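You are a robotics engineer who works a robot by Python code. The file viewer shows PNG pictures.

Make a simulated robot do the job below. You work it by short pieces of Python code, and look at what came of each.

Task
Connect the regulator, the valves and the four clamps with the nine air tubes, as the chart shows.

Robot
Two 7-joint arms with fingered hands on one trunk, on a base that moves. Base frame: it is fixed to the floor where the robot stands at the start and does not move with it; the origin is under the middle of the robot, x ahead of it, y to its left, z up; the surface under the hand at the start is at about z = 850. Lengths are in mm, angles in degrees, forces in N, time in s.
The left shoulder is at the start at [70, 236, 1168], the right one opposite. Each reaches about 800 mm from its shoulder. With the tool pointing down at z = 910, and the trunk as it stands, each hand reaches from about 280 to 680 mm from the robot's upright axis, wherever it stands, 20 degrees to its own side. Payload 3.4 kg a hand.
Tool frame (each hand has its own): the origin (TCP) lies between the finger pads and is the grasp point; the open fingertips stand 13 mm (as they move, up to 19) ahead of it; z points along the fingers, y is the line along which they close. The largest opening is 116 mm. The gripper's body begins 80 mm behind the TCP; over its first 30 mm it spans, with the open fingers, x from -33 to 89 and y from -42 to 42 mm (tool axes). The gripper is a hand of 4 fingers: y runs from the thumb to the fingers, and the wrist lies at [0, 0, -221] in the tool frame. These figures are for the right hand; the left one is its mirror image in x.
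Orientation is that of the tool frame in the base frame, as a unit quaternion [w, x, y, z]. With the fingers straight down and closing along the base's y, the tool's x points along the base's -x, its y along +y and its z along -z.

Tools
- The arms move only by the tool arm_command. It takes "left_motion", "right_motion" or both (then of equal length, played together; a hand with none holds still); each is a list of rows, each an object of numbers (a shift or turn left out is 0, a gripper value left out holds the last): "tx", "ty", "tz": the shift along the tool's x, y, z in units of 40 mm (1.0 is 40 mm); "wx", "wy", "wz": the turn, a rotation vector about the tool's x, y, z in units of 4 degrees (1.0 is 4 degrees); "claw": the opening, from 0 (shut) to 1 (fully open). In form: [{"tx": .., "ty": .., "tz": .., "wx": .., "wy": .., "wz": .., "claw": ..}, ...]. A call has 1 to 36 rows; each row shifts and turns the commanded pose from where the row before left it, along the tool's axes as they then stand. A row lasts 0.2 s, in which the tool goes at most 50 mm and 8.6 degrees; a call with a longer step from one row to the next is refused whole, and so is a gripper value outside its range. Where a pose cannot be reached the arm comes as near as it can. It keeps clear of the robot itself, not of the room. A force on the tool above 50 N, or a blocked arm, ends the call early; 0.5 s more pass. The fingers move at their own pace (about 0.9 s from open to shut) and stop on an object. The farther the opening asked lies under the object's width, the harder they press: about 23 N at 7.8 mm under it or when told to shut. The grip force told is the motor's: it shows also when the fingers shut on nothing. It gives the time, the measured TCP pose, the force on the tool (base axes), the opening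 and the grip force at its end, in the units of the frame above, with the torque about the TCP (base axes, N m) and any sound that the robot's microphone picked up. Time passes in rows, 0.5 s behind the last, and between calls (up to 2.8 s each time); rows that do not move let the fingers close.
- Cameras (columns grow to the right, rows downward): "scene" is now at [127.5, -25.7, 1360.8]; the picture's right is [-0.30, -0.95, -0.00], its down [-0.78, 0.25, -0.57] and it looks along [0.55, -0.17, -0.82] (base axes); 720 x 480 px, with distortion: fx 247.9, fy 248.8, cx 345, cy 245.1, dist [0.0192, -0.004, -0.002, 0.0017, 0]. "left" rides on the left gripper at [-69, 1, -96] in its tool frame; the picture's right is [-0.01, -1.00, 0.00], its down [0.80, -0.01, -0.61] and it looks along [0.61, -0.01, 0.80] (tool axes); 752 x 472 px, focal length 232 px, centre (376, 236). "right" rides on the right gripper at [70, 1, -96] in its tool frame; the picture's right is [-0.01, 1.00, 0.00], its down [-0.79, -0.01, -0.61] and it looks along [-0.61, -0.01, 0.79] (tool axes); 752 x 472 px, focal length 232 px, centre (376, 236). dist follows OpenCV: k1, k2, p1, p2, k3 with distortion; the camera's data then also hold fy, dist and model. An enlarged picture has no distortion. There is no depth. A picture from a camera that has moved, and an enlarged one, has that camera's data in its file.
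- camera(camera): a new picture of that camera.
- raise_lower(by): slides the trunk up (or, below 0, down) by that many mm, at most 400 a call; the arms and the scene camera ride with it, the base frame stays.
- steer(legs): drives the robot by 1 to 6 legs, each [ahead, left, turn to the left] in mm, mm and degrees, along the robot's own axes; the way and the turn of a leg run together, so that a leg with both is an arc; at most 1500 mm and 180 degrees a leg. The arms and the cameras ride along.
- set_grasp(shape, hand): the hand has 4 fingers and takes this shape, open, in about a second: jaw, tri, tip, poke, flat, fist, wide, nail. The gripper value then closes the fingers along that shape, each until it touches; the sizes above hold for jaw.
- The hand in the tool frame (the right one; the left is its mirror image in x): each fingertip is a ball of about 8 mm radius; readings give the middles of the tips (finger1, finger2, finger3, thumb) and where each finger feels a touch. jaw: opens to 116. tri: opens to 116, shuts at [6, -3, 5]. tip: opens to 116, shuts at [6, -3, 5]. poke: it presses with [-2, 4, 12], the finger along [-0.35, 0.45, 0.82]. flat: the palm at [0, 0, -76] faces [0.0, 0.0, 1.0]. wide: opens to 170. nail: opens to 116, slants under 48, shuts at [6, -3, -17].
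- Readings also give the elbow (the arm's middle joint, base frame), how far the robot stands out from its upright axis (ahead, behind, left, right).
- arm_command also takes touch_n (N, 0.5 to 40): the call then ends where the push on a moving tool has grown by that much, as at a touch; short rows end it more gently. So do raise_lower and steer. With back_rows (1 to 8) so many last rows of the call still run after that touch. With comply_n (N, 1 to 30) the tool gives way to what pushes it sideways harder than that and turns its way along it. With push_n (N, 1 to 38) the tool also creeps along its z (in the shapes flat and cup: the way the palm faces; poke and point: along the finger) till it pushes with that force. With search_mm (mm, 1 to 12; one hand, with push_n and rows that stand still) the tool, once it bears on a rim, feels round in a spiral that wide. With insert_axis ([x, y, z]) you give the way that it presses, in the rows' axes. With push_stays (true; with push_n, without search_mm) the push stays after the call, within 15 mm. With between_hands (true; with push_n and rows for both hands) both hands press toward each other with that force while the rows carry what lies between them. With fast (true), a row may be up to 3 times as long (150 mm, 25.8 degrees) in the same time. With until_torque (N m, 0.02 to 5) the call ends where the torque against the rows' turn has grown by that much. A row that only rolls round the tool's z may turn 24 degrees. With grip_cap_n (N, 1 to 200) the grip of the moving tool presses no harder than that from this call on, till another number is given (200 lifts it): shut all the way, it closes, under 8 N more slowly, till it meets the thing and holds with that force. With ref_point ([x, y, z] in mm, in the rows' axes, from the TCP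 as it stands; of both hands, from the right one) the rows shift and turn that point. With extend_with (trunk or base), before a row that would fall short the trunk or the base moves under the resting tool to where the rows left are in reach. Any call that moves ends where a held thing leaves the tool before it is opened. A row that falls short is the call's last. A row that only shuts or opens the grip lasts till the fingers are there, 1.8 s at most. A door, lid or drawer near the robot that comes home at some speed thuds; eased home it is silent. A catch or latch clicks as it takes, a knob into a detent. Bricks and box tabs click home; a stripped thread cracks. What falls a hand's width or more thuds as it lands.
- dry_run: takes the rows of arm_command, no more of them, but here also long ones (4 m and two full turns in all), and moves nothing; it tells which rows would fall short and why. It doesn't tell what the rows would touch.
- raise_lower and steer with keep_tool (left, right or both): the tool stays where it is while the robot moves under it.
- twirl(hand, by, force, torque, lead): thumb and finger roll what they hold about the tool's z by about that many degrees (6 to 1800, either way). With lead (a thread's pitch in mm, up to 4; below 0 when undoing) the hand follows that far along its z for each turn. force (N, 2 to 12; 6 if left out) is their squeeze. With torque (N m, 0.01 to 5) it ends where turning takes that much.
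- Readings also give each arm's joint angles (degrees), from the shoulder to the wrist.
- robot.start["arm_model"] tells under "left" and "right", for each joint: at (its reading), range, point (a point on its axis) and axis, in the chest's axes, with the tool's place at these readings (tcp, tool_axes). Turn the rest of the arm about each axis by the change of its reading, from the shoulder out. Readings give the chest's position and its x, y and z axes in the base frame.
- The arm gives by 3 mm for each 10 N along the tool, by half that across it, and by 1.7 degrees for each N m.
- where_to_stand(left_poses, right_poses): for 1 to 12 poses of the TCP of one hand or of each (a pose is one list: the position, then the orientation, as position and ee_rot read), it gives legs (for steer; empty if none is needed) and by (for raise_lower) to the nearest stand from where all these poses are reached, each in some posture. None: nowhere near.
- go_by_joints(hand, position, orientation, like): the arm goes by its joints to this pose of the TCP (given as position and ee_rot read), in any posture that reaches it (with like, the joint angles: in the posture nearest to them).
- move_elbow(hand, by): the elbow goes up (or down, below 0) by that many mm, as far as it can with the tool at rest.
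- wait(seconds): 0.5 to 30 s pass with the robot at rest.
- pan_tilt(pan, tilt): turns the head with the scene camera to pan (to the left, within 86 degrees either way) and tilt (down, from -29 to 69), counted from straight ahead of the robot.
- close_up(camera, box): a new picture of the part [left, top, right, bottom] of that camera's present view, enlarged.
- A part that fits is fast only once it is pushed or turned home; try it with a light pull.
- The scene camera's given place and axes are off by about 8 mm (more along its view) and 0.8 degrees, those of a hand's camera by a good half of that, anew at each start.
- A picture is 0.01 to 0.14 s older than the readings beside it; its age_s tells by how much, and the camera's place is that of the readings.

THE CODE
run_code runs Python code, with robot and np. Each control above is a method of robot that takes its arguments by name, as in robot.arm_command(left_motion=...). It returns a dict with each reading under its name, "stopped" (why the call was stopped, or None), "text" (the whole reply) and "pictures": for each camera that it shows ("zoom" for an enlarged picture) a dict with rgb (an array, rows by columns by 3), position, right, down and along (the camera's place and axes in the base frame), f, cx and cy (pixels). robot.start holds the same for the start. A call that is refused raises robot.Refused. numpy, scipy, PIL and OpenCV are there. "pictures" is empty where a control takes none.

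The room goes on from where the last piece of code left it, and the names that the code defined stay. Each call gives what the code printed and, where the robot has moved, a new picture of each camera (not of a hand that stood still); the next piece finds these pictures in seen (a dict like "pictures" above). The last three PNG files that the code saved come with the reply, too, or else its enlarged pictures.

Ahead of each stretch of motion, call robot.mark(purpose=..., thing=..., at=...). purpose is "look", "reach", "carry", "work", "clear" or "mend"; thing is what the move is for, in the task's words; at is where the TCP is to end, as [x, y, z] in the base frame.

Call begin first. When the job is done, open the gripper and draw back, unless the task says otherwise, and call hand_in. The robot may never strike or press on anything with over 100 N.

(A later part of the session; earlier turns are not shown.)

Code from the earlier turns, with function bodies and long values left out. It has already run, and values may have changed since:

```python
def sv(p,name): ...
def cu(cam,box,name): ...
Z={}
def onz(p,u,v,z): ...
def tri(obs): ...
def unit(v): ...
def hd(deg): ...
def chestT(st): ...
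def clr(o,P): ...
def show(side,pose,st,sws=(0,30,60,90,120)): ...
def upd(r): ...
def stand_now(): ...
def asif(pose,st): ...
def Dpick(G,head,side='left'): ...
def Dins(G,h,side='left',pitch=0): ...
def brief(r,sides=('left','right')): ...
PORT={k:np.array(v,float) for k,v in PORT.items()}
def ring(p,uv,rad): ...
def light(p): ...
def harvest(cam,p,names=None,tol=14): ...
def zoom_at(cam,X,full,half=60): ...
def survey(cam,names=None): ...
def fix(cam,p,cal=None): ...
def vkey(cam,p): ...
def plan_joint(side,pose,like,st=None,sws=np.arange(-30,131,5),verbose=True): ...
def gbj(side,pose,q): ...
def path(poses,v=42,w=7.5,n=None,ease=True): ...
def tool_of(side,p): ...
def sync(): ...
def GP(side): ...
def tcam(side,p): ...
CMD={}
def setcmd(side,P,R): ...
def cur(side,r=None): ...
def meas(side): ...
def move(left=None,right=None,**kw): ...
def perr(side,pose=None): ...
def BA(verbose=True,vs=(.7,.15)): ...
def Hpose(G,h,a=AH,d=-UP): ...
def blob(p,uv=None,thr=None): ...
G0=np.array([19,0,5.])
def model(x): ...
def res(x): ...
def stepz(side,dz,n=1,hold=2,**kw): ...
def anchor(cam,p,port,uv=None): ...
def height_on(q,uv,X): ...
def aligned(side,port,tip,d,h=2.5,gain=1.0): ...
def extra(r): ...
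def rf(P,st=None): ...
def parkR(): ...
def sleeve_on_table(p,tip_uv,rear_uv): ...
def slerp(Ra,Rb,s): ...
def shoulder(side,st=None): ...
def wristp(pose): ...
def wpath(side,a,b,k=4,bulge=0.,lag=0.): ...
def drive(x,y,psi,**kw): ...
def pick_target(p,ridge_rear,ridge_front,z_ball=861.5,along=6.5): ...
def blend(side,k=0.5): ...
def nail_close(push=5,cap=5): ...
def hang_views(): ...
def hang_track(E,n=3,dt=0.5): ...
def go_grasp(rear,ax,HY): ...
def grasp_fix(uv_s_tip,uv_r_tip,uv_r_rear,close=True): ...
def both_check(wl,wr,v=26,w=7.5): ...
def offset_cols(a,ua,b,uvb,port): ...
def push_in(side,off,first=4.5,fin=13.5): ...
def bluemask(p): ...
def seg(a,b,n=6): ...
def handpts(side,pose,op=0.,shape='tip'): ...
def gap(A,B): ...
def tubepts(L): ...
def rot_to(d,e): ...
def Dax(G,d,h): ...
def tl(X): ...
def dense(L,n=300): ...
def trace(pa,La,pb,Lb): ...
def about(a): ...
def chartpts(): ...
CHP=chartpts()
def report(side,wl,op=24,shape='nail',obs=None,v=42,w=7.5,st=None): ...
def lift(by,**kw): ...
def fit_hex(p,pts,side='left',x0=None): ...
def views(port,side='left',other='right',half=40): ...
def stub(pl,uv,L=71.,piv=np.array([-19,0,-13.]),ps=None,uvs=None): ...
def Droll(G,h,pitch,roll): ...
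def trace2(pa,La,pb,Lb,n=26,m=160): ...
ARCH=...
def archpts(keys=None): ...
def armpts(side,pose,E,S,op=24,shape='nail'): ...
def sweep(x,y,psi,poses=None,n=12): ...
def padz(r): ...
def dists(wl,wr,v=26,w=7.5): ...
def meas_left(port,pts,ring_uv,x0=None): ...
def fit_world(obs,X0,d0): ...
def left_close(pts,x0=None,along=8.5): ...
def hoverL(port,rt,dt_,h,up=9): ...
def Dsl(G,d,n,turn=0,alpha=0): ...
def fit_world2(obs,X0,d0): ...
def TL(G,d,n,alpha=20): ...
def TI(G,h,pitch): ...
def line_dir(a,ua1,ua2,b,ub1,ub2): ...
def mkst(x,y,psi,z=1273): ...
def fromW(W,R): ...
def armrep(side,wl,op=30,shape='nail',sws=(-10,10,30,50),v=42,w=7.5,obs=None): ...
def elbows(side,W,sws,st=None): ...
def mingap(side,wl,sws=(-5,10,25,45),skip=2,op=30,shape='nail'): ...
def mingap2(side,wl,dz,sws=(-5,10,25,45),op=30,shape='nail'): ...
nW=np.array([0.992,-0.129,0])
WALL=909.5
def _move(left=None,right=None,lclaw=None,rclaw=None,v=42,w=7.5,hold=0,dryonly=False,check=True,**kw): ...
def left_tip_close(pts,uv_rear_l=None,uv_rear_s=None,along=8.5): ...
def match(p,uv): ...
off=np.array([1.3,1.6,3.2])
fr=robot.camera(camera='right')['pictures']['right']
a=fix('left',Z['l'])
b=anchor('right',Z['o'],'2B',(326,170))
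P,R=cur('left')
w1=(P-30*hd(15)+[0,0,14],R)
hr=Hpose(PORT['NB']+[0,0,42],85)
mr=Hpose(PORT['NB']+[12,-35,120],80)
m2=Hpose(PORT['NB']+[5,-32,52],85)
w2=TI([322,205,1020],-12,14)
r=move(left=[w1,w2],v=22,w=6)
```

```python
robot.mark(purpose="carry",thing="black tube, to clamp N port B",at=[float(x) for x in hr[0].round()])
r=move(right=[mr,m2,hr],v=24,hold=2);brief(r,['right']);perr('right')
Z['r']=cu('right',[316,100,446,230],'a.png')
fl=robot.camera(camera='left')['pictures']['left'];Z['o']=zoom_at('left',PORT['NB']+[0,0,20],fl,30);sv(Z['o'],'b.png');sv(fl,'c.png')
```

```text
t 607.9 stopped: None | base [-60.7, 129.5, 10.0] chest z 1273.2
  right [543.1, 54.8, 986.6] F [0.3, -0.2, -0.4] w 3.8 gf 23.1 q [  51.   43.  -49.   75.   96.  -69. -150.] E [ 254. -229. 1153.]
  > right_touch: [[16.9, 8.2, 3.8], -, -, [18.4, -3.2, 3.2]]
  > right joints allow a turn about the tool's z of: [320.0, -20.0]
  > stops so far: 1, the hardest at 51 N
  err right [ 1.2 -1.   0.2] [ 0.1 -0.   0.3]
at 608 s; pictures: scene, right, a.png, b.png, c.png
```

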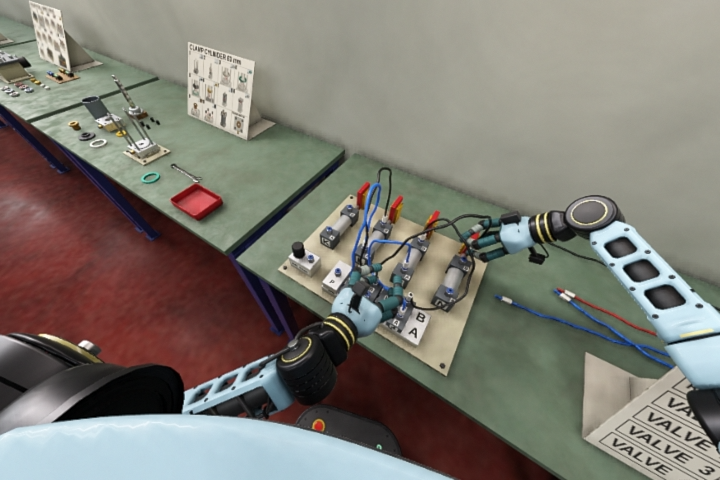

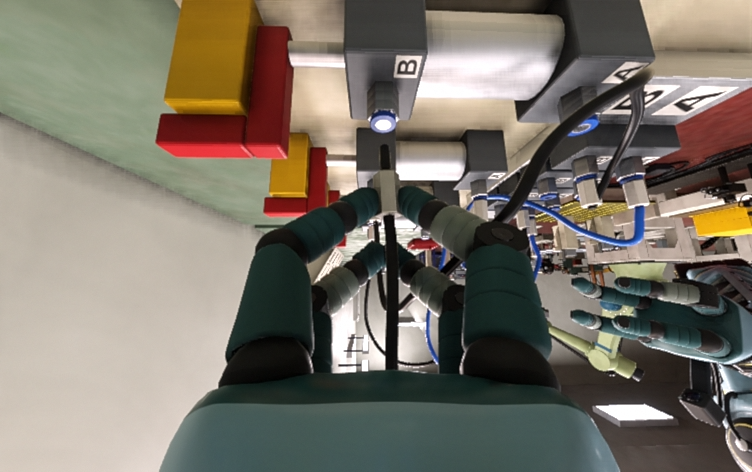

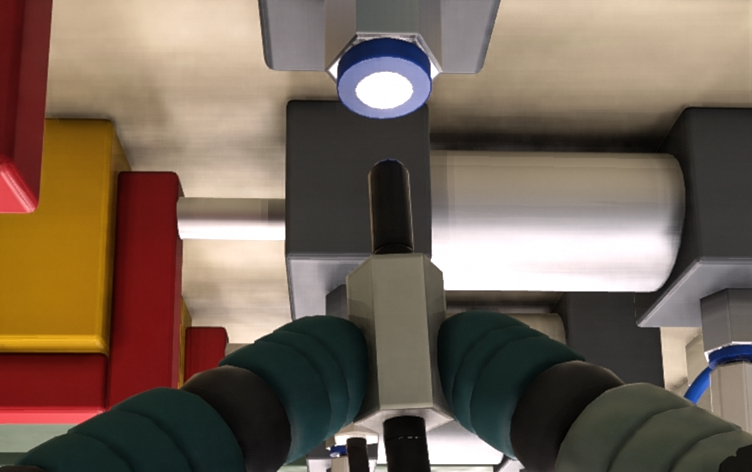

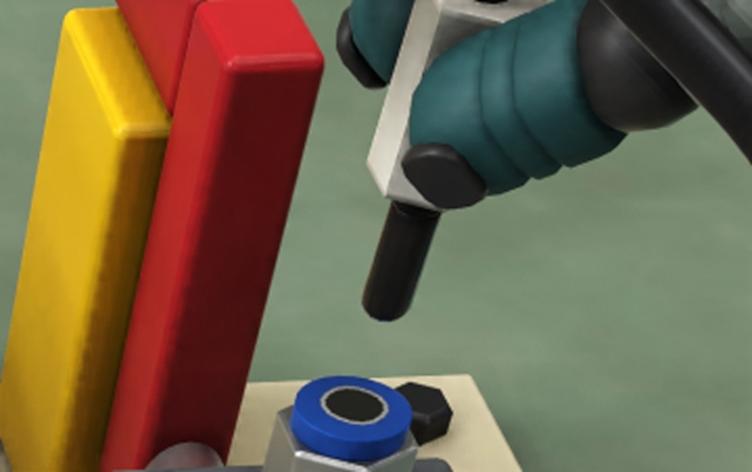

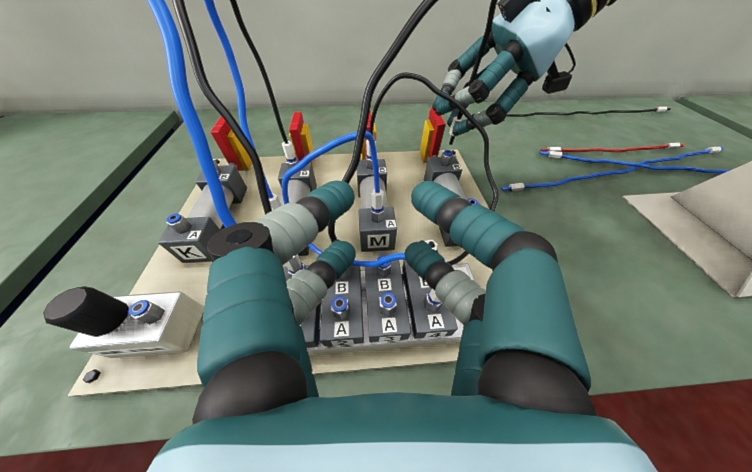

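```python
a=anchor('right',Z['r'],'NB',(384,91));b=anchor('left',Z['o'],'NB',(354,404))
tip,e=tri([(a,389,168),(b,386,306)]);print(tip-PORT['NB'],e)
d=line_dir(a,(389,168),(405,427),b,(386,306),(415,208))
P,R=meas('right');print('pinch->tip',unit(tip-(P+R@G0)),np.linalg.norm(tip-(P+R@G0)))
arm=np.array([PORT['NB']+np.array([0.992,-0.129,0])*x+np.array([0.129,0.992,0])*y+[0,0,z] for x in (46,52,60,70) for y in (-8,0,8) for z in (0,10,20,27)])
print('arm corner',onz(a,290,155,955)-PORT['NB'] if False else tri([(fix('right',seen['right']),287,155),(fix('left',Z['o']),320,62)])[0]-PORT['NB'])
al=aligned('right','NB',tip,d,h=3.5);print(gap(handpts('right',(al[0]-[0,0,19],al[1]),4),(arm,np.zeros(len(arm)))))
```

```text
[-0.5  -0.39 13.15] [0.17, 0.17]
dir [ 0.04 -0.01 -1.  ] tilt 2.6
pinch->tip [-0.06  0.02 -1.  ] 29.139469116903744
arm corner [ 46.14 -10.06  19.56]
7.860854833026945
at 608 s; pictures: none, as the robot has not moved
```

```python
off=tip-PORT['NB']
robot.mark(purpose="work",thing="black tube, into clamp N port B",at=[float(x) for x in (cur('right')[0]-off-[0,0,14]).round()])
r=push_in('right',off)
Z['r']=cu('right',[336,135,426,205],'a.png')
fl=robot.camera(camera='left')['pictures']['left'];Z['o']=zoom_at('left',PORT['NB']+[0,0,14],fl,30);sv(Z['o'],'b.png');sv(fl,'c.png')
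```

```text
enter None [544.1, 56.2, 969.9] [2.3, -1.1, 3.8]
 home stopped in row 7 (righ [544.3, 55.8, 962.6] [4.1, 1.8, -0.4] hand depth 10.6 gf 23.3 ["stopped in row 7 (right hand): the force on the tool changed by as much as was asked; the commanded pose now lies on the row's line, as far along as the tool got"]
at 612 s; pictures: scene, right, a.png, b.png, c.png
```

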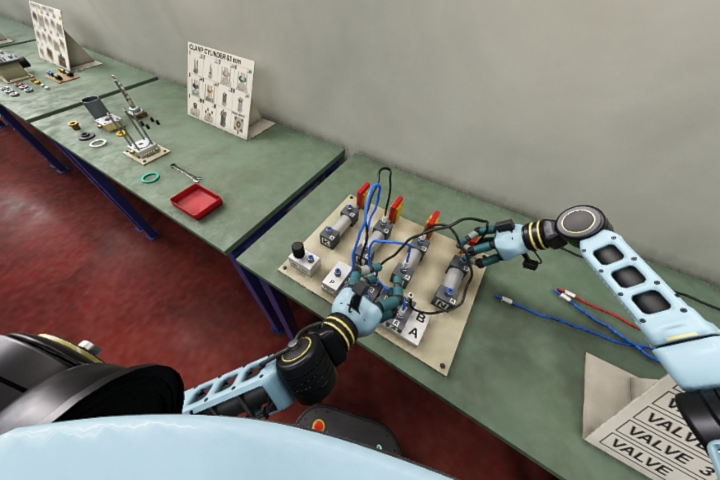

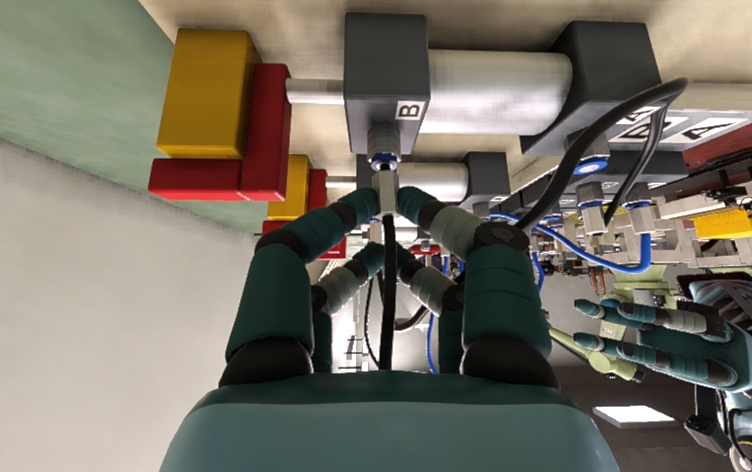

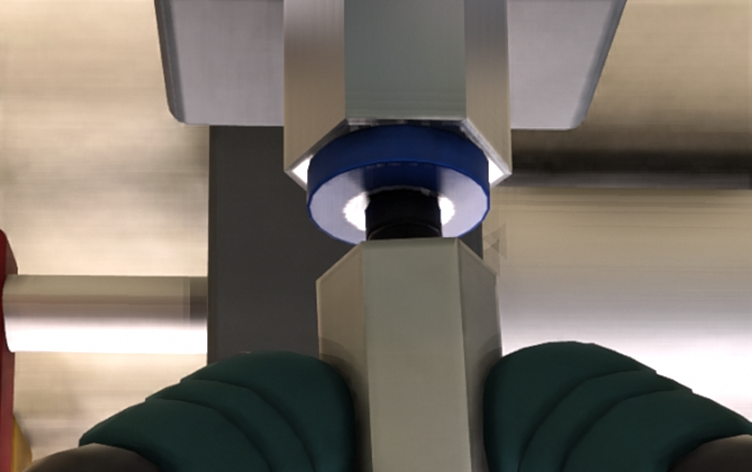

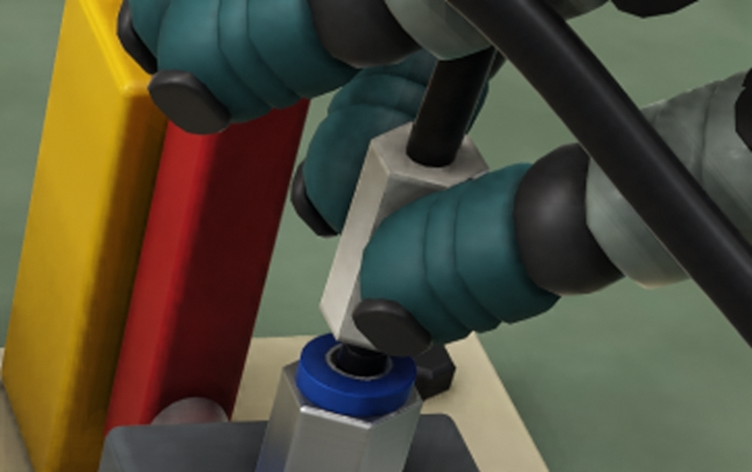

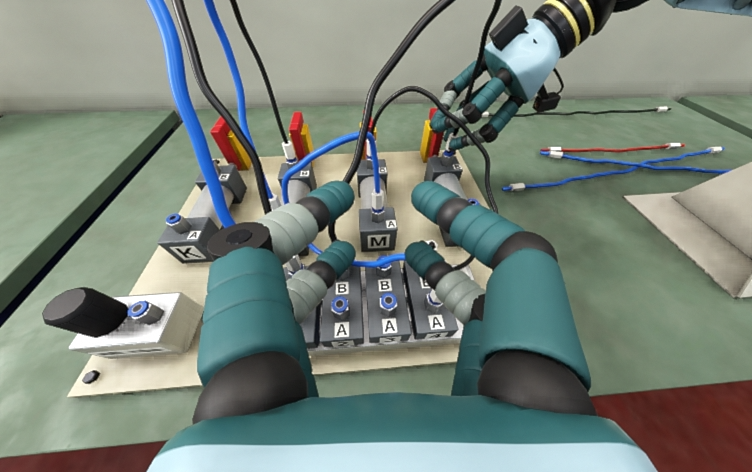

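```python
P,R=cur('right')
r=move(right=[(P+[0.7,0.2,-4],R),(P+[0.7,0.2,-13],R)],v=2.5,touch_n=19,check=False)
print(r['stopped'] and r['stopped'][:30],r['right_position'],r['right_ft_force'],r['right_grip_force'],r.get('right_touch'),extra(r))
Z['r']=cu('right',[336,135,426,205],'a.png')
fl=robot.camera(camera='left')['pictures']['left'];Z['o']=zoom_at('left',PORT['NB']+[0,0,14],fl,30);sv(Z['o'],'b.png')
```

```text
None [544.6, 56.8, 957.2] [2.0, -0.1, 14.3] 23.1 [[18.1, 9.0, 4.0], None, None, [18.6, -3.1, 3.0]] ['heard: snap', 'stops so far: 1, the hardest at 51 N']
at 614 s; pictures: scene, right, a.png, b.png
```

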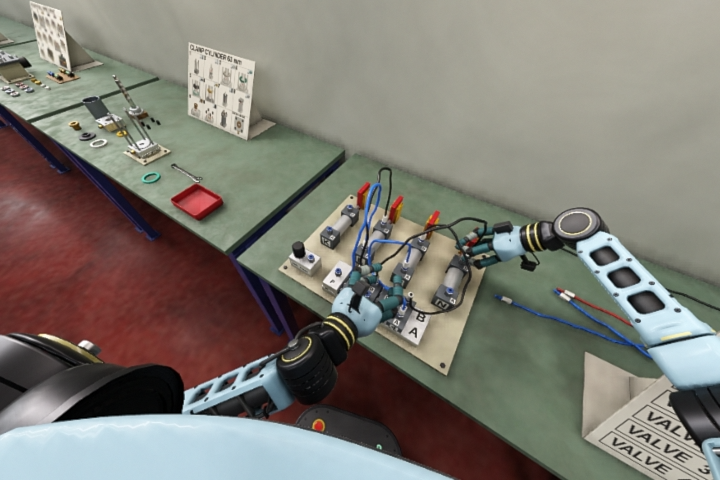

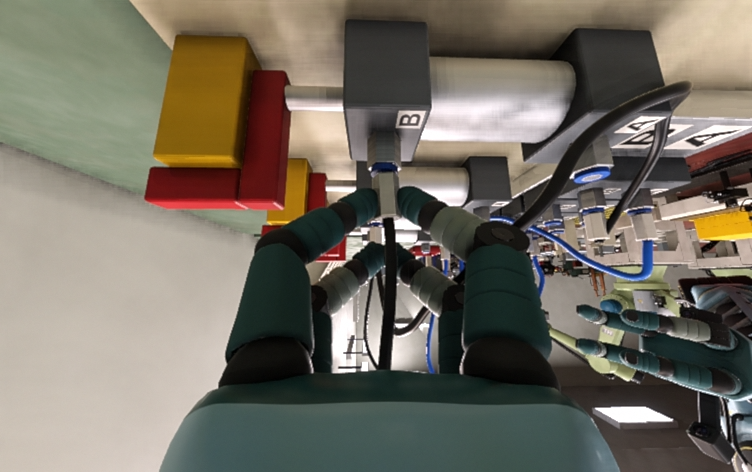

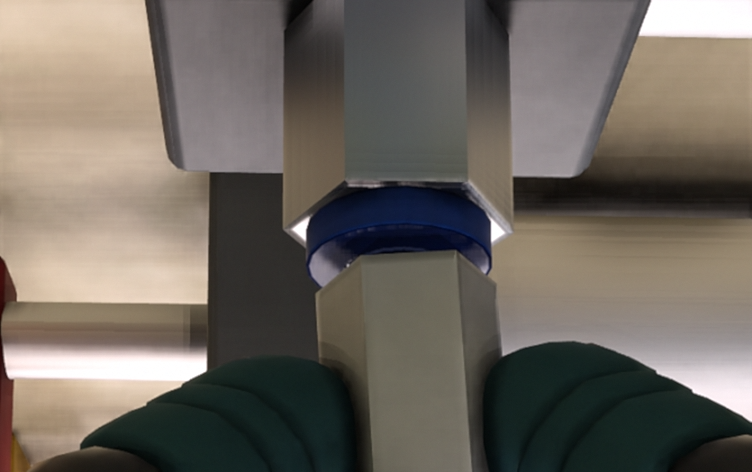

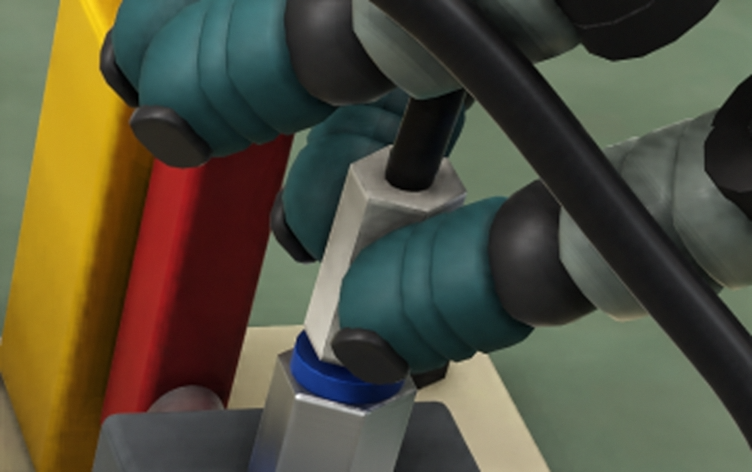

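```python
def push_in(side,off,first=4.5,fin=18):
    P,R=cur(side);P1=P-[off[0],off[1],0]+[0,0,-max(0,off[2]-1.5)];P2=P-off+[0,0,-first-1.2]
    r=move(**{side:[(P1,R),(P2,R)]},v=2.5,touch_n=7.5,check=False)
    print(' enter',r['stopped'],r[side+'_position'],r[side+'_ft_force'],[l for l in extra(r) if 'heard' in l])
    if r['stopped']: return r
    P3=P-off+[0,0,-14-(11 if side=='right' else 9.5)]
    r=move(**{side:[(P3,R)]},v=3,touch_n=fin,check=False)
    print(' home',r['stopped'] and r['stopped'][:22],r[side+'_position'],r[side+'_ft_force'],'hand depth',round((P-off)[2]-r[side+'_position'][2],1),'gf',r[side+'_grip_force'],[l for l in extra(r) if 'heard' in l]);return r
P,R=cur('right');Pm=meas('right')[0]
w0=(Pm+[0,0,1],R);w1=(Pm-45*R[:,2]-12*hd(85),R);w2=(Pm-110*R[:,2]-25*hd(85),R)
robot.mark(purpose="clear",thing="black tube at clamp N port B",at=[float(x) for x in w2[0].round()])
v=R.T@np.array([0,0,3.5])/40
r=upd(robot.arm_command(right_motion=[{"claw":25/116,"tx":float(v[0]),"ty":float(v[1]),"tz":float(v[2])},{"tz":0}]));CMD['right']=(P+[0,0,3.5],R)
r=move(right=[w1,w2],v=22);brief(r,['right'])
fl=robot.camera(camera='left')['pictures']['left'];sv(fl,'a.png');Z['o']=zoom_at('left',PORT['NB']+[0,0,14],fl,30);sv(Z['o'],'b.png')
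```

```text
t 616.6 stopped: None | base [-60.7, 129.5, 10.0] chest z 1274.2
  right [534.7, -39.7, 1039.1] F [0.1, -0.5, 0.5] w 25.7 gf 0.0 q [  49.   55.  -41.   79.  103.  -78. -154.] E [ 228. -280. 1177.]
  > right joints allow a turn about the tool's z of: [330.0, -10.0]
  > stops so far: 1, the hardest at 51 N
at 617 s; pictures: scene, right, a.png, b.png
```

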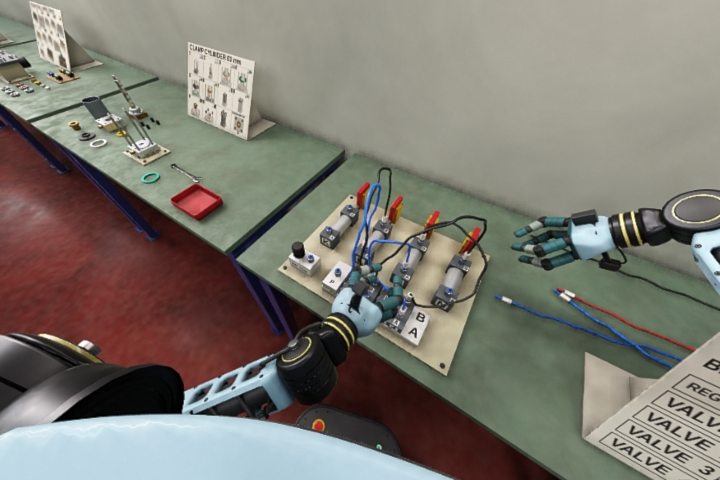

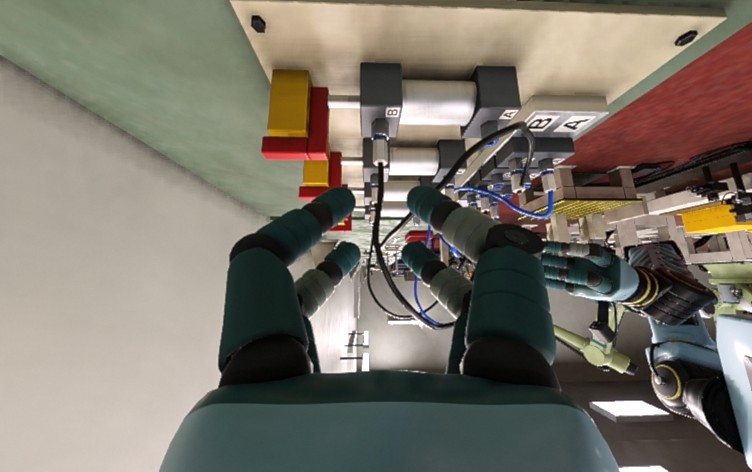

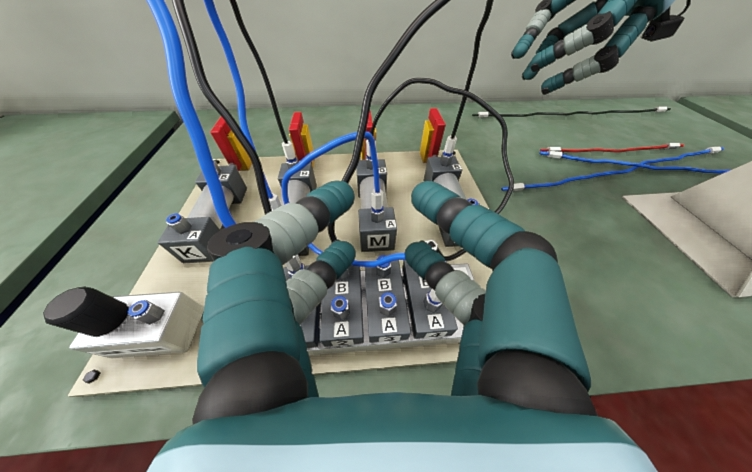

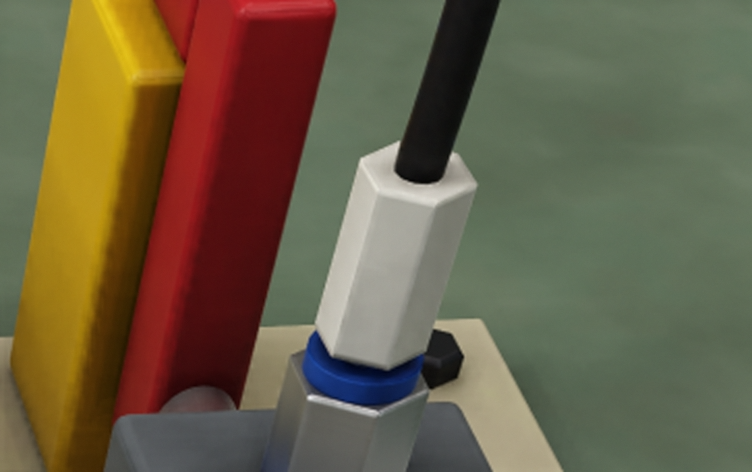

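```python
Z['l']=cu('left',[280,190,480,320],'a.png')
Z['r']=cu('right',[440,140,580,230],'b.png')
Z['s']=cu('scene',[345,225,445,330],'c.png')
```

```text
at 617 s; pictures: a.png, b.png, c.png
```

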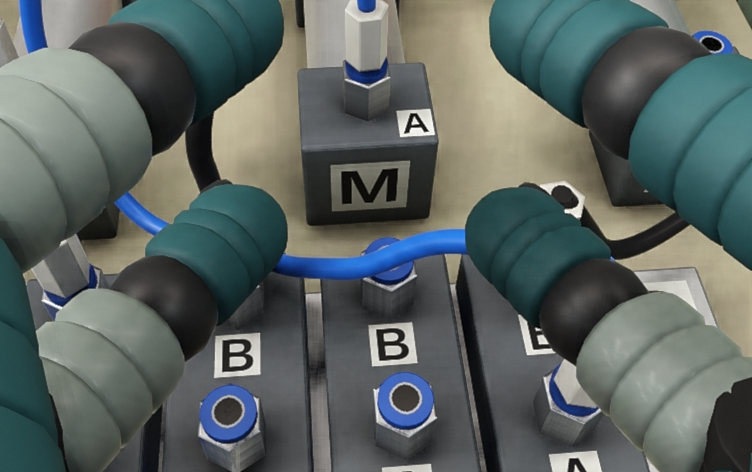

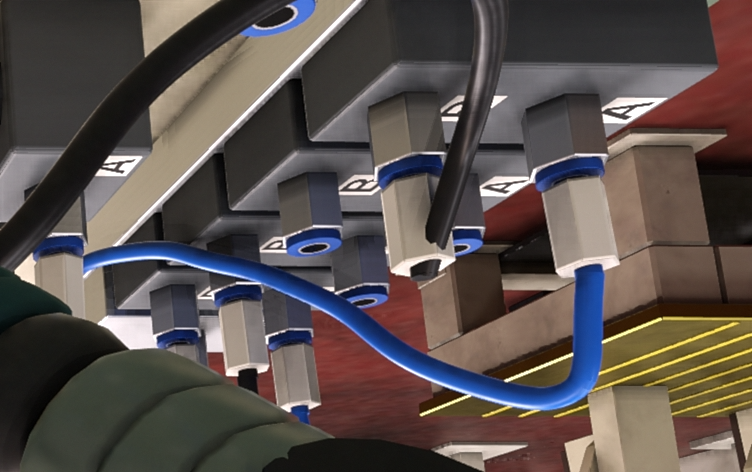

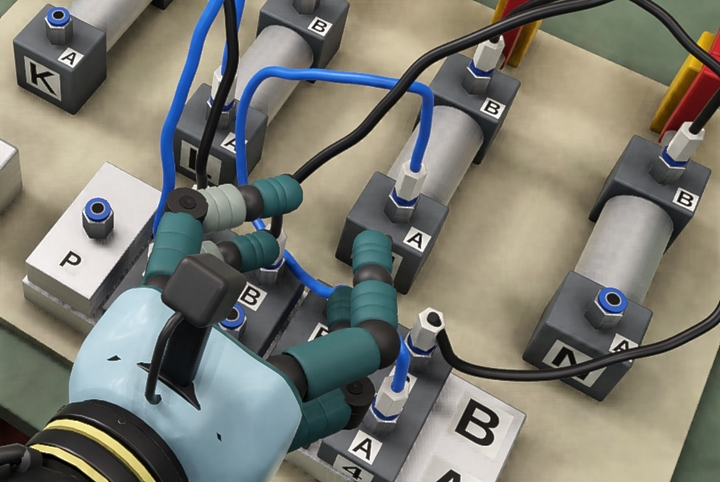

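```python
a=fix('left',Z['l']);b=fix('right',Z['r']);c=fix('scene',Z['s'])
Lb=dense([(589,268),(588,360),(575,392),(545,399),(480,388),(410,358),(350,315),(300,288),(240,268),(180,255),(130,252),(88,264)],300)
def match(p,uv):
    o=[tri([(p,*uv),(b,*q)]) for q in Lb];i=int(np.argmin([x[1][0] for x in o]));return o[i][0].round(1),(o[i][0]-PORT['3B']).round(1),o[i][1][0],Lb[i].round()
for uv in ((465,241),(425,244),(385,258),(340,268),(290,266),(160,228),(125,203)): print(uv,match(a,uv))
for uv in ((402,350),(328,292),(305,278),(288,258),(250,215),(240,150)): print(uv,match(c,uv))
```

```text
(465, 241) (array([347.7, 176.6, 964.1]), array([-22.4, -11.9,  39.1]), 0.02, array([424., 364.]))
(425, 244) (array([355.5, 183.5, 953.2]), array([-14.6,  -5. ,  28.3]), 0.02, array([378., 335.]))
(385, 258) (array([359.7, 192.4, 942.9]), array([-10.3,   3.9,  18. ]), 0.02, array([344., 312.]))
(340, 268) (array([365.7, 203.3, 932. ]), array([-4.4, 14.8,  7.1]), 0.02, array([304., 290.]))
(290, 266) (array([376.2, 216.1, 920.4]), array([ 6.2, 27.6, -4.5]), 0.03, array([249., 271.]))
(160, 228) (array([411.9, 254.6, 900.1]), array([ 41.9,  66.1, -24.9]), 0.04, array([ 98., 261.]))
(125, 203) (array([417.4, 262.5, 901.7]), array([ 47.4,  74. , -23.2]), 4.93, array([ 88., 264.]))
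(402, 350) (array([324.7, 153.3, 979.4]), array([-45.4, -35.2,  54.5]), 0.06, array([574., 392.]))
(328, 292) (array([359.6, 196. , 940.7]), array([-10.4,   7.5,  15.8]), 0.01, array([339., 309.]))
(305, 278) (array([370.6, 210.6, 925.7]), array([ 0.5, 22.1,  0.7]), 0.02, array([276., 280.]))
(288, 258) (array([385.1, 224.3, 913.4]), array([ 15.1,  35.8, -11.5]), 0.04, array([209., 261.]))
(250, 215) (array([410.2, 255.7, 899.3]), array([ 40.1,  67.2, -25.6]), 0.04, array([103., 260.]))
(240, 150) (array([425.9, 268.4, 907.9]), array([ 55.9,  79.9, -17. ]), 16.88, array([ 88., 264.]))
at 617 s; pictures: none, as the robot has not moved
```

```python
ARCH['4A']=np.array([[322.6,149.3,949],[324.7,153.3,979],[347.7,176.6,964],[359.7,192.4,943],[376,216,920],[412,255,900],[440,280,930],[450,270,990],[455,225,1020],[457,180,1015],[450,177,980],[445.4,178.6,952]])
ARCH['2B']=np.array([[375.9,233.1,949],[380,230,980],[405,210,1030],[440,175,1085],[480,120,1125],[520,65,1120],[540,42,1060],[541,45,952]])
sK=(-70,315,10,1273)
for h in (-10,-3,5):
    p=Hpose(PORT['3B']+[0,0,15],h);print('right 3B',h,np.linalg.norm(wristp(p)-shoulder('right',sK)).round(),[int(gap(handpts('right',p,6),archpts([k]))) for k in ('1A','2B','4A','4B')]);show('right',p,sK,(0,30,60,90))
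for h in (-25,-10):
    p=TI(PORT['KB']+[0,0,15],h,28);print('left KB',h,np.linalg.norm(wristp(p)-shoulder('left',sK)).round(),int(gap(handpts('left',p,6),archpts())));show('left',p,sK,(0,30,60))
G3=np.array([787.3,-186.4,861.5])+9*hd(83.4)
for st in [(85,-196,-40,1273),(90,-170,-45,1273),(95,-150,-50,1273)]:
    print(st,np.linalg.norm(wristp(Dpick(G3,83))-shoulder('left',st)).round(),round((230+0.135*st[1]-st[0])*0.99));show('left',Dpick(G3,83),st,(30,60))
```

```text
right 3B -10 275.0 [35, -6, -9, 11]
    0 [-16.   6. -20. 135. -26. -84. -55.] E [  -8.   70. 1004.] clr 90
    0 [-16.   6. -20. 135. 154.  84. 125.] E [  -8.   70. 1004.] clr 90
    30 [ -3.  32. -33. 135. -12. -93. -30.] E [  73.  -30. 1032.] clr 118
    60 [ 25.  52. -61. 135.   4. -95.  -4.] E [ 164.  -84. 1109.] clr 195
    90 [  74.   54. -109.  135.   20.  -89.   22.] E [ 242.  -78. 1215.] clr 216
    90 [  74.   54. -109.  135. -160.   89. -158.] E [ 242.  -78. 1215.] clr 216
right 3B -3 267.0 [37, -2, -8, 7]
    0 [-19.   5. -16. 137. -20. -80. -63.] E [ -19.   68. 1006.] clr 92
    0 [-19.   5. -16. 137. 160.  80. 117.] E [ -19.   68. 1006.] clr 92
    30 [ -7.  32. -28. 137.  -9. -87. -37.] E [  57.  -37. 1034.] clr 120
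    60 [ 19.  54. -55. 137.   4. -88. -11.] E [ 147.  -97. 1111.] clr 197
    90 [  72.   59. -109.  137.   16.  -83.   15.] E [ 227.  -94. 1216.] clr 215
    90 [  72.   59. -109.  137. -164.   83. -165.] E [ 227.  -94. 1216.] clr 215
right 3B 5 261.0 [42, 0, -5, 3]
    0 [-21.   4. -12. 138. -12. -77. -74.] E [ -29.   69. 1008.] clr 94
    30 [-12.  32. -22. 138.  -3. -80. -47.] E [  39.  -42. 1036.] clr 122
    60 [ 11.  56. -46. 138.   6. -80. -20.] E [ 125. -109. 1112.] clr 198
    90 [  70.   64. -106.  138.   14.  -75.    7.] E [ 208. -112. 1217.] clr 218
left KB -25 510.0 74
    0 [ 28. -10. -17.  68.  22. -39.  66.] E [ 114.  534. 1050.] clr 136
    0 [  28.  -10.  -17.   68. -158.   39. -114.] E [ 114.  534. 1050.] clr 136
    30 [ 37.   6. -41.  68.  27. -33.  90.] E [ 133.  601. 1067.] clr 153
    30 [  37.    6.  -41.   68. -153.   33.  -90.] E [ 133.  601. 1067.] clr 153
    60 [ 52.  16. -69.  68.  26. -25. 120.] E [ 162.  647. 1113.] clr 199
    60 [  52.   16.  -69.   68. -154.   25.  -60.] E [ 162.  647. 1113.] clr 199
left KB -10 506.0 65
    0 [ 26. -12. -23.  70.  -8. -37.  99.] E [ 107.  518. 1047.] clr 133
    30 [ 37.   3. -46.  70.  -4. -39. 126.] E [ 133.  584. 1065.] clr 151
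    60 [ 52.  12. -72.  70.   1. -39. 151.] E [ 168.  628. 1112.] clr 198
(85, -196, -40, 1273) 556.0 117
    30 [ 41.  29.  -9.  45.  28. -87.  19.] E [ 509.  -76. 1109.] clr 142
    30 [  41.   29.   -9.   45. -152.   87. -161.] E [ 509.  -76. 1109.] clr 142
    60 [ 47.  39. -40.  45.  55. -80.  27.] E [ 528.  -50. 1137.] clr 167
    60 [  47.   39.  -40.   45. -125.   80. -153.] E [ 528.  -50. 1137.] clr 167
(90, -170, -45, 1273) 543.0 116
    30 [ 34.  31.  -4.  52.  28. -89.  22.] E [ 515.  -60. 1094.] clr 155
    30 [  34.   31.   -4.   52. -152.   89. -158.] E [ 515.  -60. 1094.] clr 155
    60 [ 39.  44. -34.  52.  54. -81.  32.] E [ 539.  -29. 1129.] clr 182
    60 [  39.   44.  -34.   52. -126.   81. -148.] E [ 539.  -29. 1129.] clr 182
(95, -150, -50, 1273) 530.0 114
    30 [ 27.  33.   3.  59.  27. -92.  24.] E [ 519.  -50. 1082.] clr 162
    30 [  27.   33.    3.   59. -153.   92. -156.] E [ 519.  -50. 1082.] clr 162
    60 [ 31.  48. -25.  59.  54. -83.  35.] E [ 548.  -14. 1122.] clr 190
    60 [  31.   48.  -25.   59. -126.   83. -145.] E [ 548.  -14. 1122.] clr 190
at 617 s; pictures: none, as the robot has not moved
```

```python
PL=Dins([450,195,1480],-17,pitch=15)
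wl=[Dins([345,160,1085],-18,pitch=6),Dins([410,130,1210],-14,pitch=5),PL]
Pr,Rr=cur('right');wr=[(Pr+[-20,-25,130],slerp(Rr,parkR()[1],0.35)),parkR()]
move(left=wl,right=wr,dryonly=True);both_check(wl,wr)
print([int(gap(handpts('left',p,28),archpts())) for p in path([cur('left')]+wl)])
stP=(85,-190,-42,1273)
sweep(*stP[:3],poses={'left':PL,'right':parkR()})
def topose(pose,st):
    c,Rc=chestT(stand_now());c0,Rc0=chestT(st);M=Rc0@Rc.T;return c0+M@(pose[0]-c),M@pose[1]
def mingap3(side,wl,st,sws=(0,20,45,70),op=24,shape='nail',v=42,w=7.5):
    S=shoulder(side,st);g=[];ga=[];ws=[];wa=[]
    for p in path(wl,v,w):
        W=wristp(p);ws.append(np.linalg.norm(W-S));As=[armpts(side,p,E,S,op,shape) for E in elbows(side,W,sws,st)]
        g.append([gap(A,CHP) for A in As]);ga.append([gap(A,archpts()) for A in As]);H=handpts(side,p,op+8,shape);wa.append(WALL-(H[0]@nW+H[1]).max())
    print(len(g),'rows; chart',np.min(g,0).round(),'loops',np.min(ga,0).round(),'wall',round(min(wa)),'wrist',round(min(ws)),round(max(ws)))
pre=Dpick(G3+[0,0,135],83.4)
p0=topose(PL,stP);print(p0[0])
dn=[Dins([690,-330,1340],-80,pitch=42),Dins([765,-215,1130],-92,pitch=74),pre]
mingap3('left',[p0]+dn,stP)
move(left=wl+[asif(p,stP) for p in dn],dryonly=True)
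```

```text
14 rows; every row is in reach
ends apart max 351 hands apart min 143
[39, 44, 48, 46, 47, 55, 75, 103, 138, 173, 210, 247, 279, 312, 327]
left chart 178.0 loops 149.0 lowest 1216.0
right chart 207.0 loops 267.0 lowest 1216.0
[ 459.5  -565.91 1492.68]
21 rows; chart [ 72.  81. 124. 180.] loops [105.  66.  33.  41.] wall 31 wrist 415 516
32 rows; every row is in reach
at 617 s; pictures: scene
```

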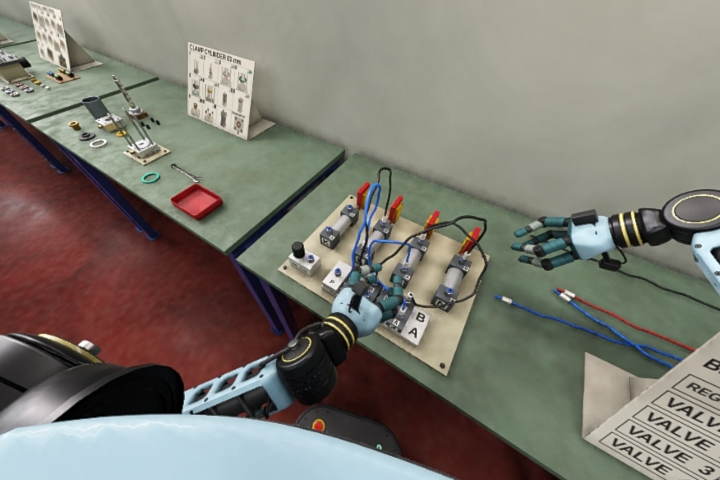

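```python
robot.mark(purpose="reach",thing="black tube for valve 3 port B",at=[float(x) for x in Dpick(G3,83.4)[0].round()])
r=move(left=wl,right=wr,rclaw=34);brief(r)
r=upd(robot.set_grasp(shape='nail',hand='left'))
sweep(*stP[:3])
```

```text
t 620.8 stopped: None | base [-60.7, 129.5, 10.0] chest z 1276.8
  left [469.1, 183.0, 1491.0] F [-0.9, 1.0, 0.2] w 28.1 gf 0.2 q [ 83.  -9. -24.  99.  20. -99. 112.] E [ 242.  365. 1268.]
  right [423.7, -78.3, 1355.6] F [-1.1, -0.1, -0.4] w 33.9 gf 0.0 q [ 79.  72. -27. 112. 103. -98. -81.] E [ 196. -329. 1286.]
  > left joints allow a turn about the tool's z of: [320.0, -50.0]
  > right joints allow a turn about the tool's z of: [250.0, -90.0]
  > stops so far: 1, the hardest at 51 N
left chart 96.0 loops 98.0 lowest 1210.0
right chart 207.0 loops 267.0 lowest 1219.0
at 622 s; pictures: scene, right, left
```

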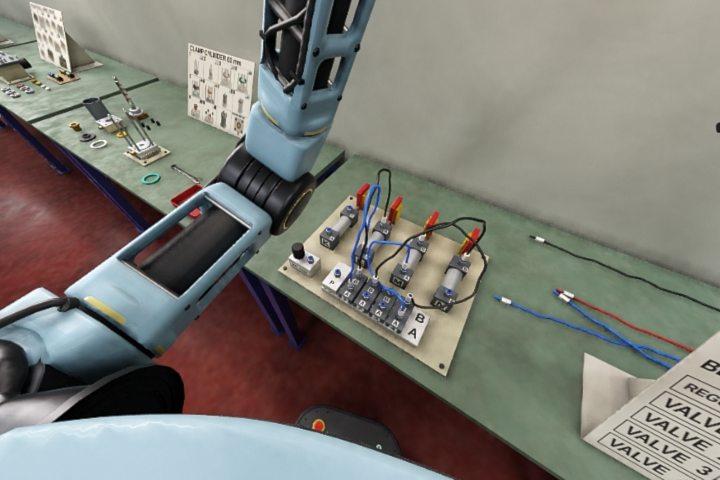

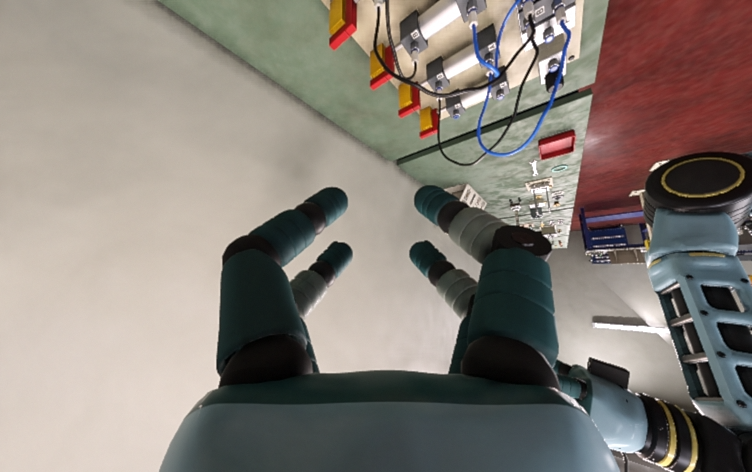

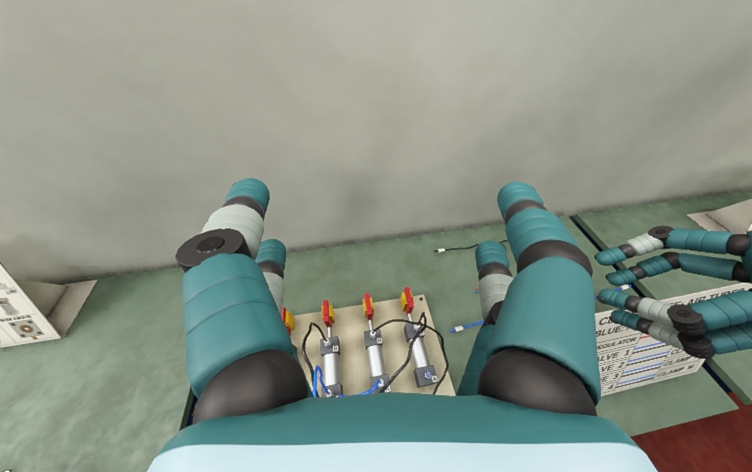

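```python
r=drive(*stP[:3]);brief(r,['left'])
print([e.round() for e in elbows('left',wristp(cur('left')),(-20,-10,0,10))])
mingap3('left',[cur('left')]+dn,stand_now(),sws=(-20,-10,0,20,45))
dn2=[Dins([720,-330,1420],-78,pitch=40),Dins([780,-205,1170],-92,pitch=74),pre]
mingap3('left',[cur('left')]+dn2,stand_now(),sws=(-20,-10,0,20,45))
move(left=dn2,dryonly=True)
fs=robot.camera(camera='scene')['pictures']['scene'];Z['s']=zoom_at('scene',G3,fs,25);sv(Z['s'],'a.png')
```

```text
t 624.9 stopped: None | base [84.2, -191.5, -42.6] chest z 1276.0
  left [444.5, -580.6, 1490.2] F [-0.5, 0.7, 0.0] w 115.9 gf 0.2 q [  83.   -9.  -24.   99.   20. -100.  112.] E [ 454. -291. 1270.]
  > stops so far: 1, the hardest at 51 N
[array([ 292., -342., 1258.]), array([ 326., -339., 1251.]), array([ 360., -333., 1249.]), array([ 392., -323., 1251.])]
21 rows; chart [ 66.  77.  75.  82. 121.] loops [153. 132. 113.  73.  41.] wall 31 wrist 411 515
23 rows; chart [ 66.  85.  80.  82. 121.] loops [153. 132. 113.  74.  43.] wall 31 wrist 420 517
22 rows; every row is in reach
at 625 s; pictures: scene, right, left, a.png
```

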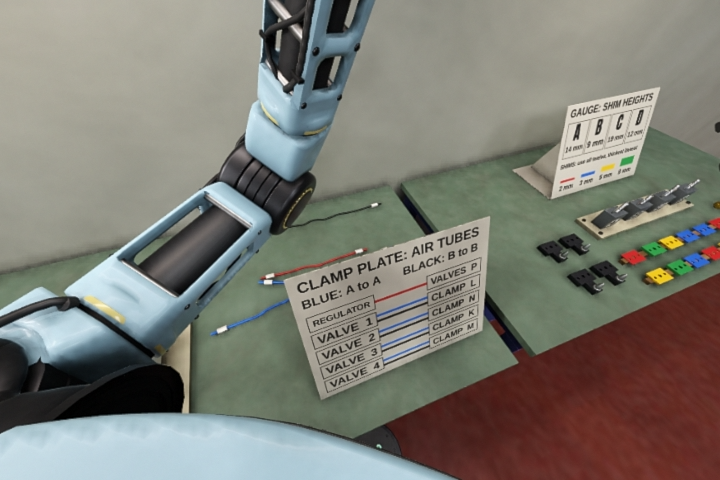

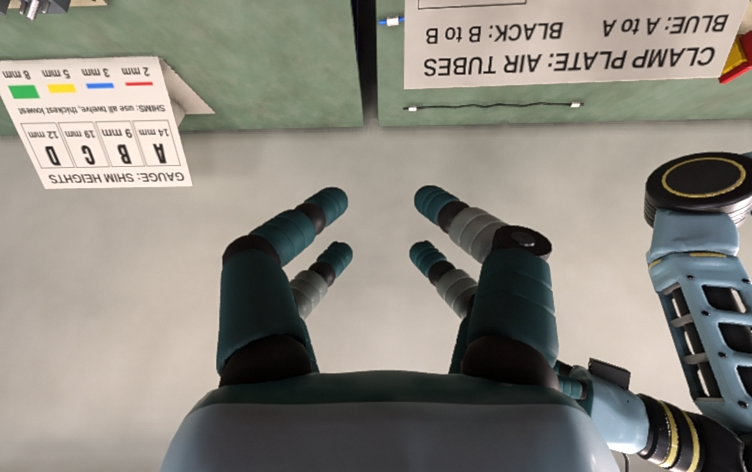

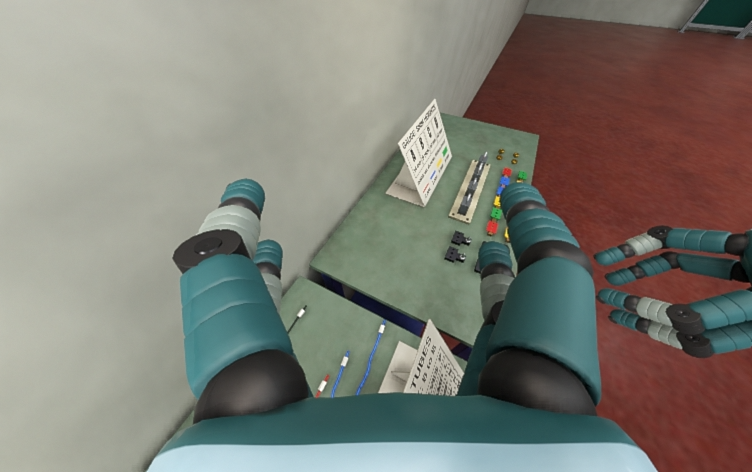

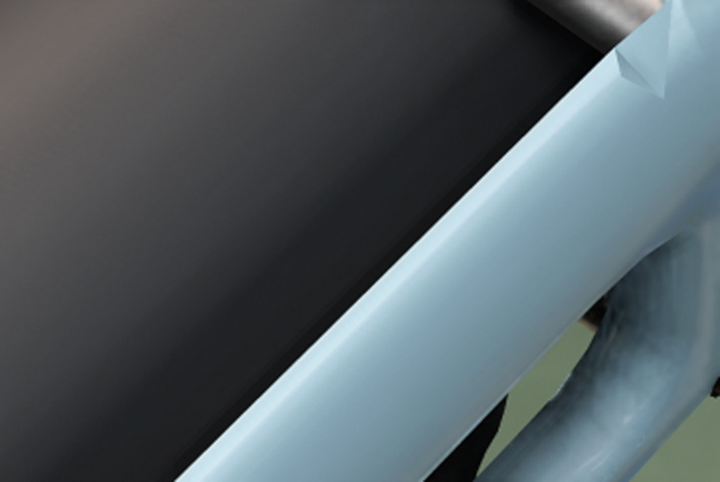

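```python
q=fix('right',seen['right']);c=onz(q,577,104,857);print(c,WALL-nW@c)
assert np.linalg.norm(c[:2]-G3[:2])<40
r=move(left=dn,lclaw=22,hold=1);brief(r,['left']);perr('left')
Z['p']=cu('left',[339,155,419,205],'a.png')
```

```text
[ 787.66 -171.02  857.  ] 106.08101817247598
t 630.2 stopped: None | base [84.3, -191.6, -42.6] chest z 1275.3
  left [791.0, -196.5, 983.3] F [0.0, 0.4, 1.0] w 21.8 gf 0.1 q [ 52.  56. -42.  66.  65. -95.  36.] E [ 547.  -12. 1188.]
  > left joints allow a turn about the tool's z of: [210.0, -140.0]
  > stops so far: 1, the hardest at 51 N
  err left [ 4.8 -0.2  4.1] [-0.1 -0.1 -0.3]
at 630 s; pictures: scene, left, a.png
```

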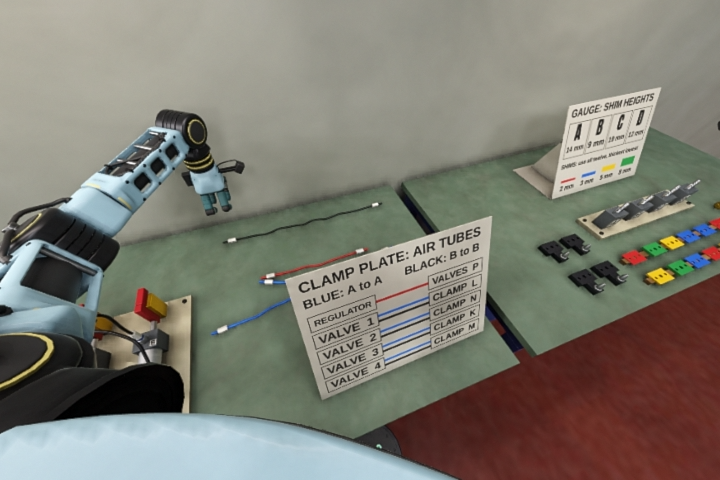

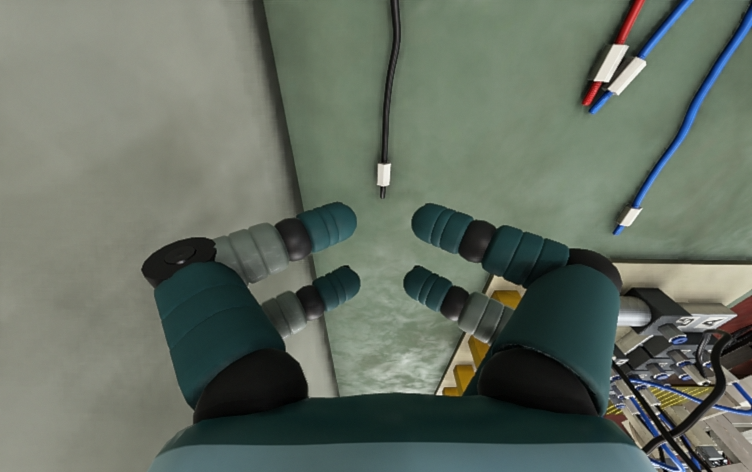

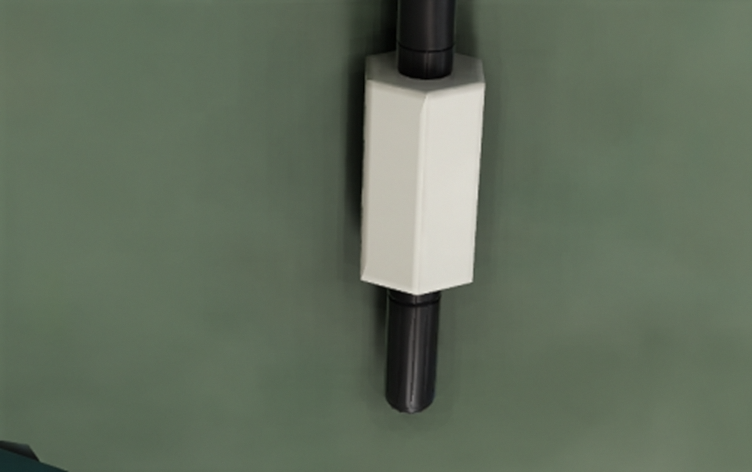

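```python
blend('left',0.8)
tg=pick_target(Z['p'],(425,93),(415,294),along=9);print(tg[0],WALL-nW@tg[0])
r=move(left=[(tg[0]+[0,0,35],tg[1]),(tg[0]+[0,0,3],tg[1])],v=26,hold=1);brief(r,['left']);perr('left')
Z['p']=cu('left',[296,180,456,320],'a.png')
```

```text
sleeve len 22.0 pinch in tool [ 18.37  -4.69 119.89] yaw 0.7
[ 785.15 -196.6   843.79] 105.26575988370075
t 632.1 stopped: None | base [84.3, -191.6, -42.6] chest z 1275.3
  left [783.7, -197.4, 846.0] F [0.6, 0.0, -1.2] w 21.8 gf 0.1 q [ 44.  47. -44.  51.  61. -78.  30.] E [ 534.  -36. 1144.]
  > left joints allow a turn about the tool's z of: [200.0, -150.0]
  > stops so far: 1, the hardest at 51 N
  err left [-1.5 -0.8 -0.8] [ 0.   0.2 -0.1]
at 632 s; pictures: scene, left, a.png
```

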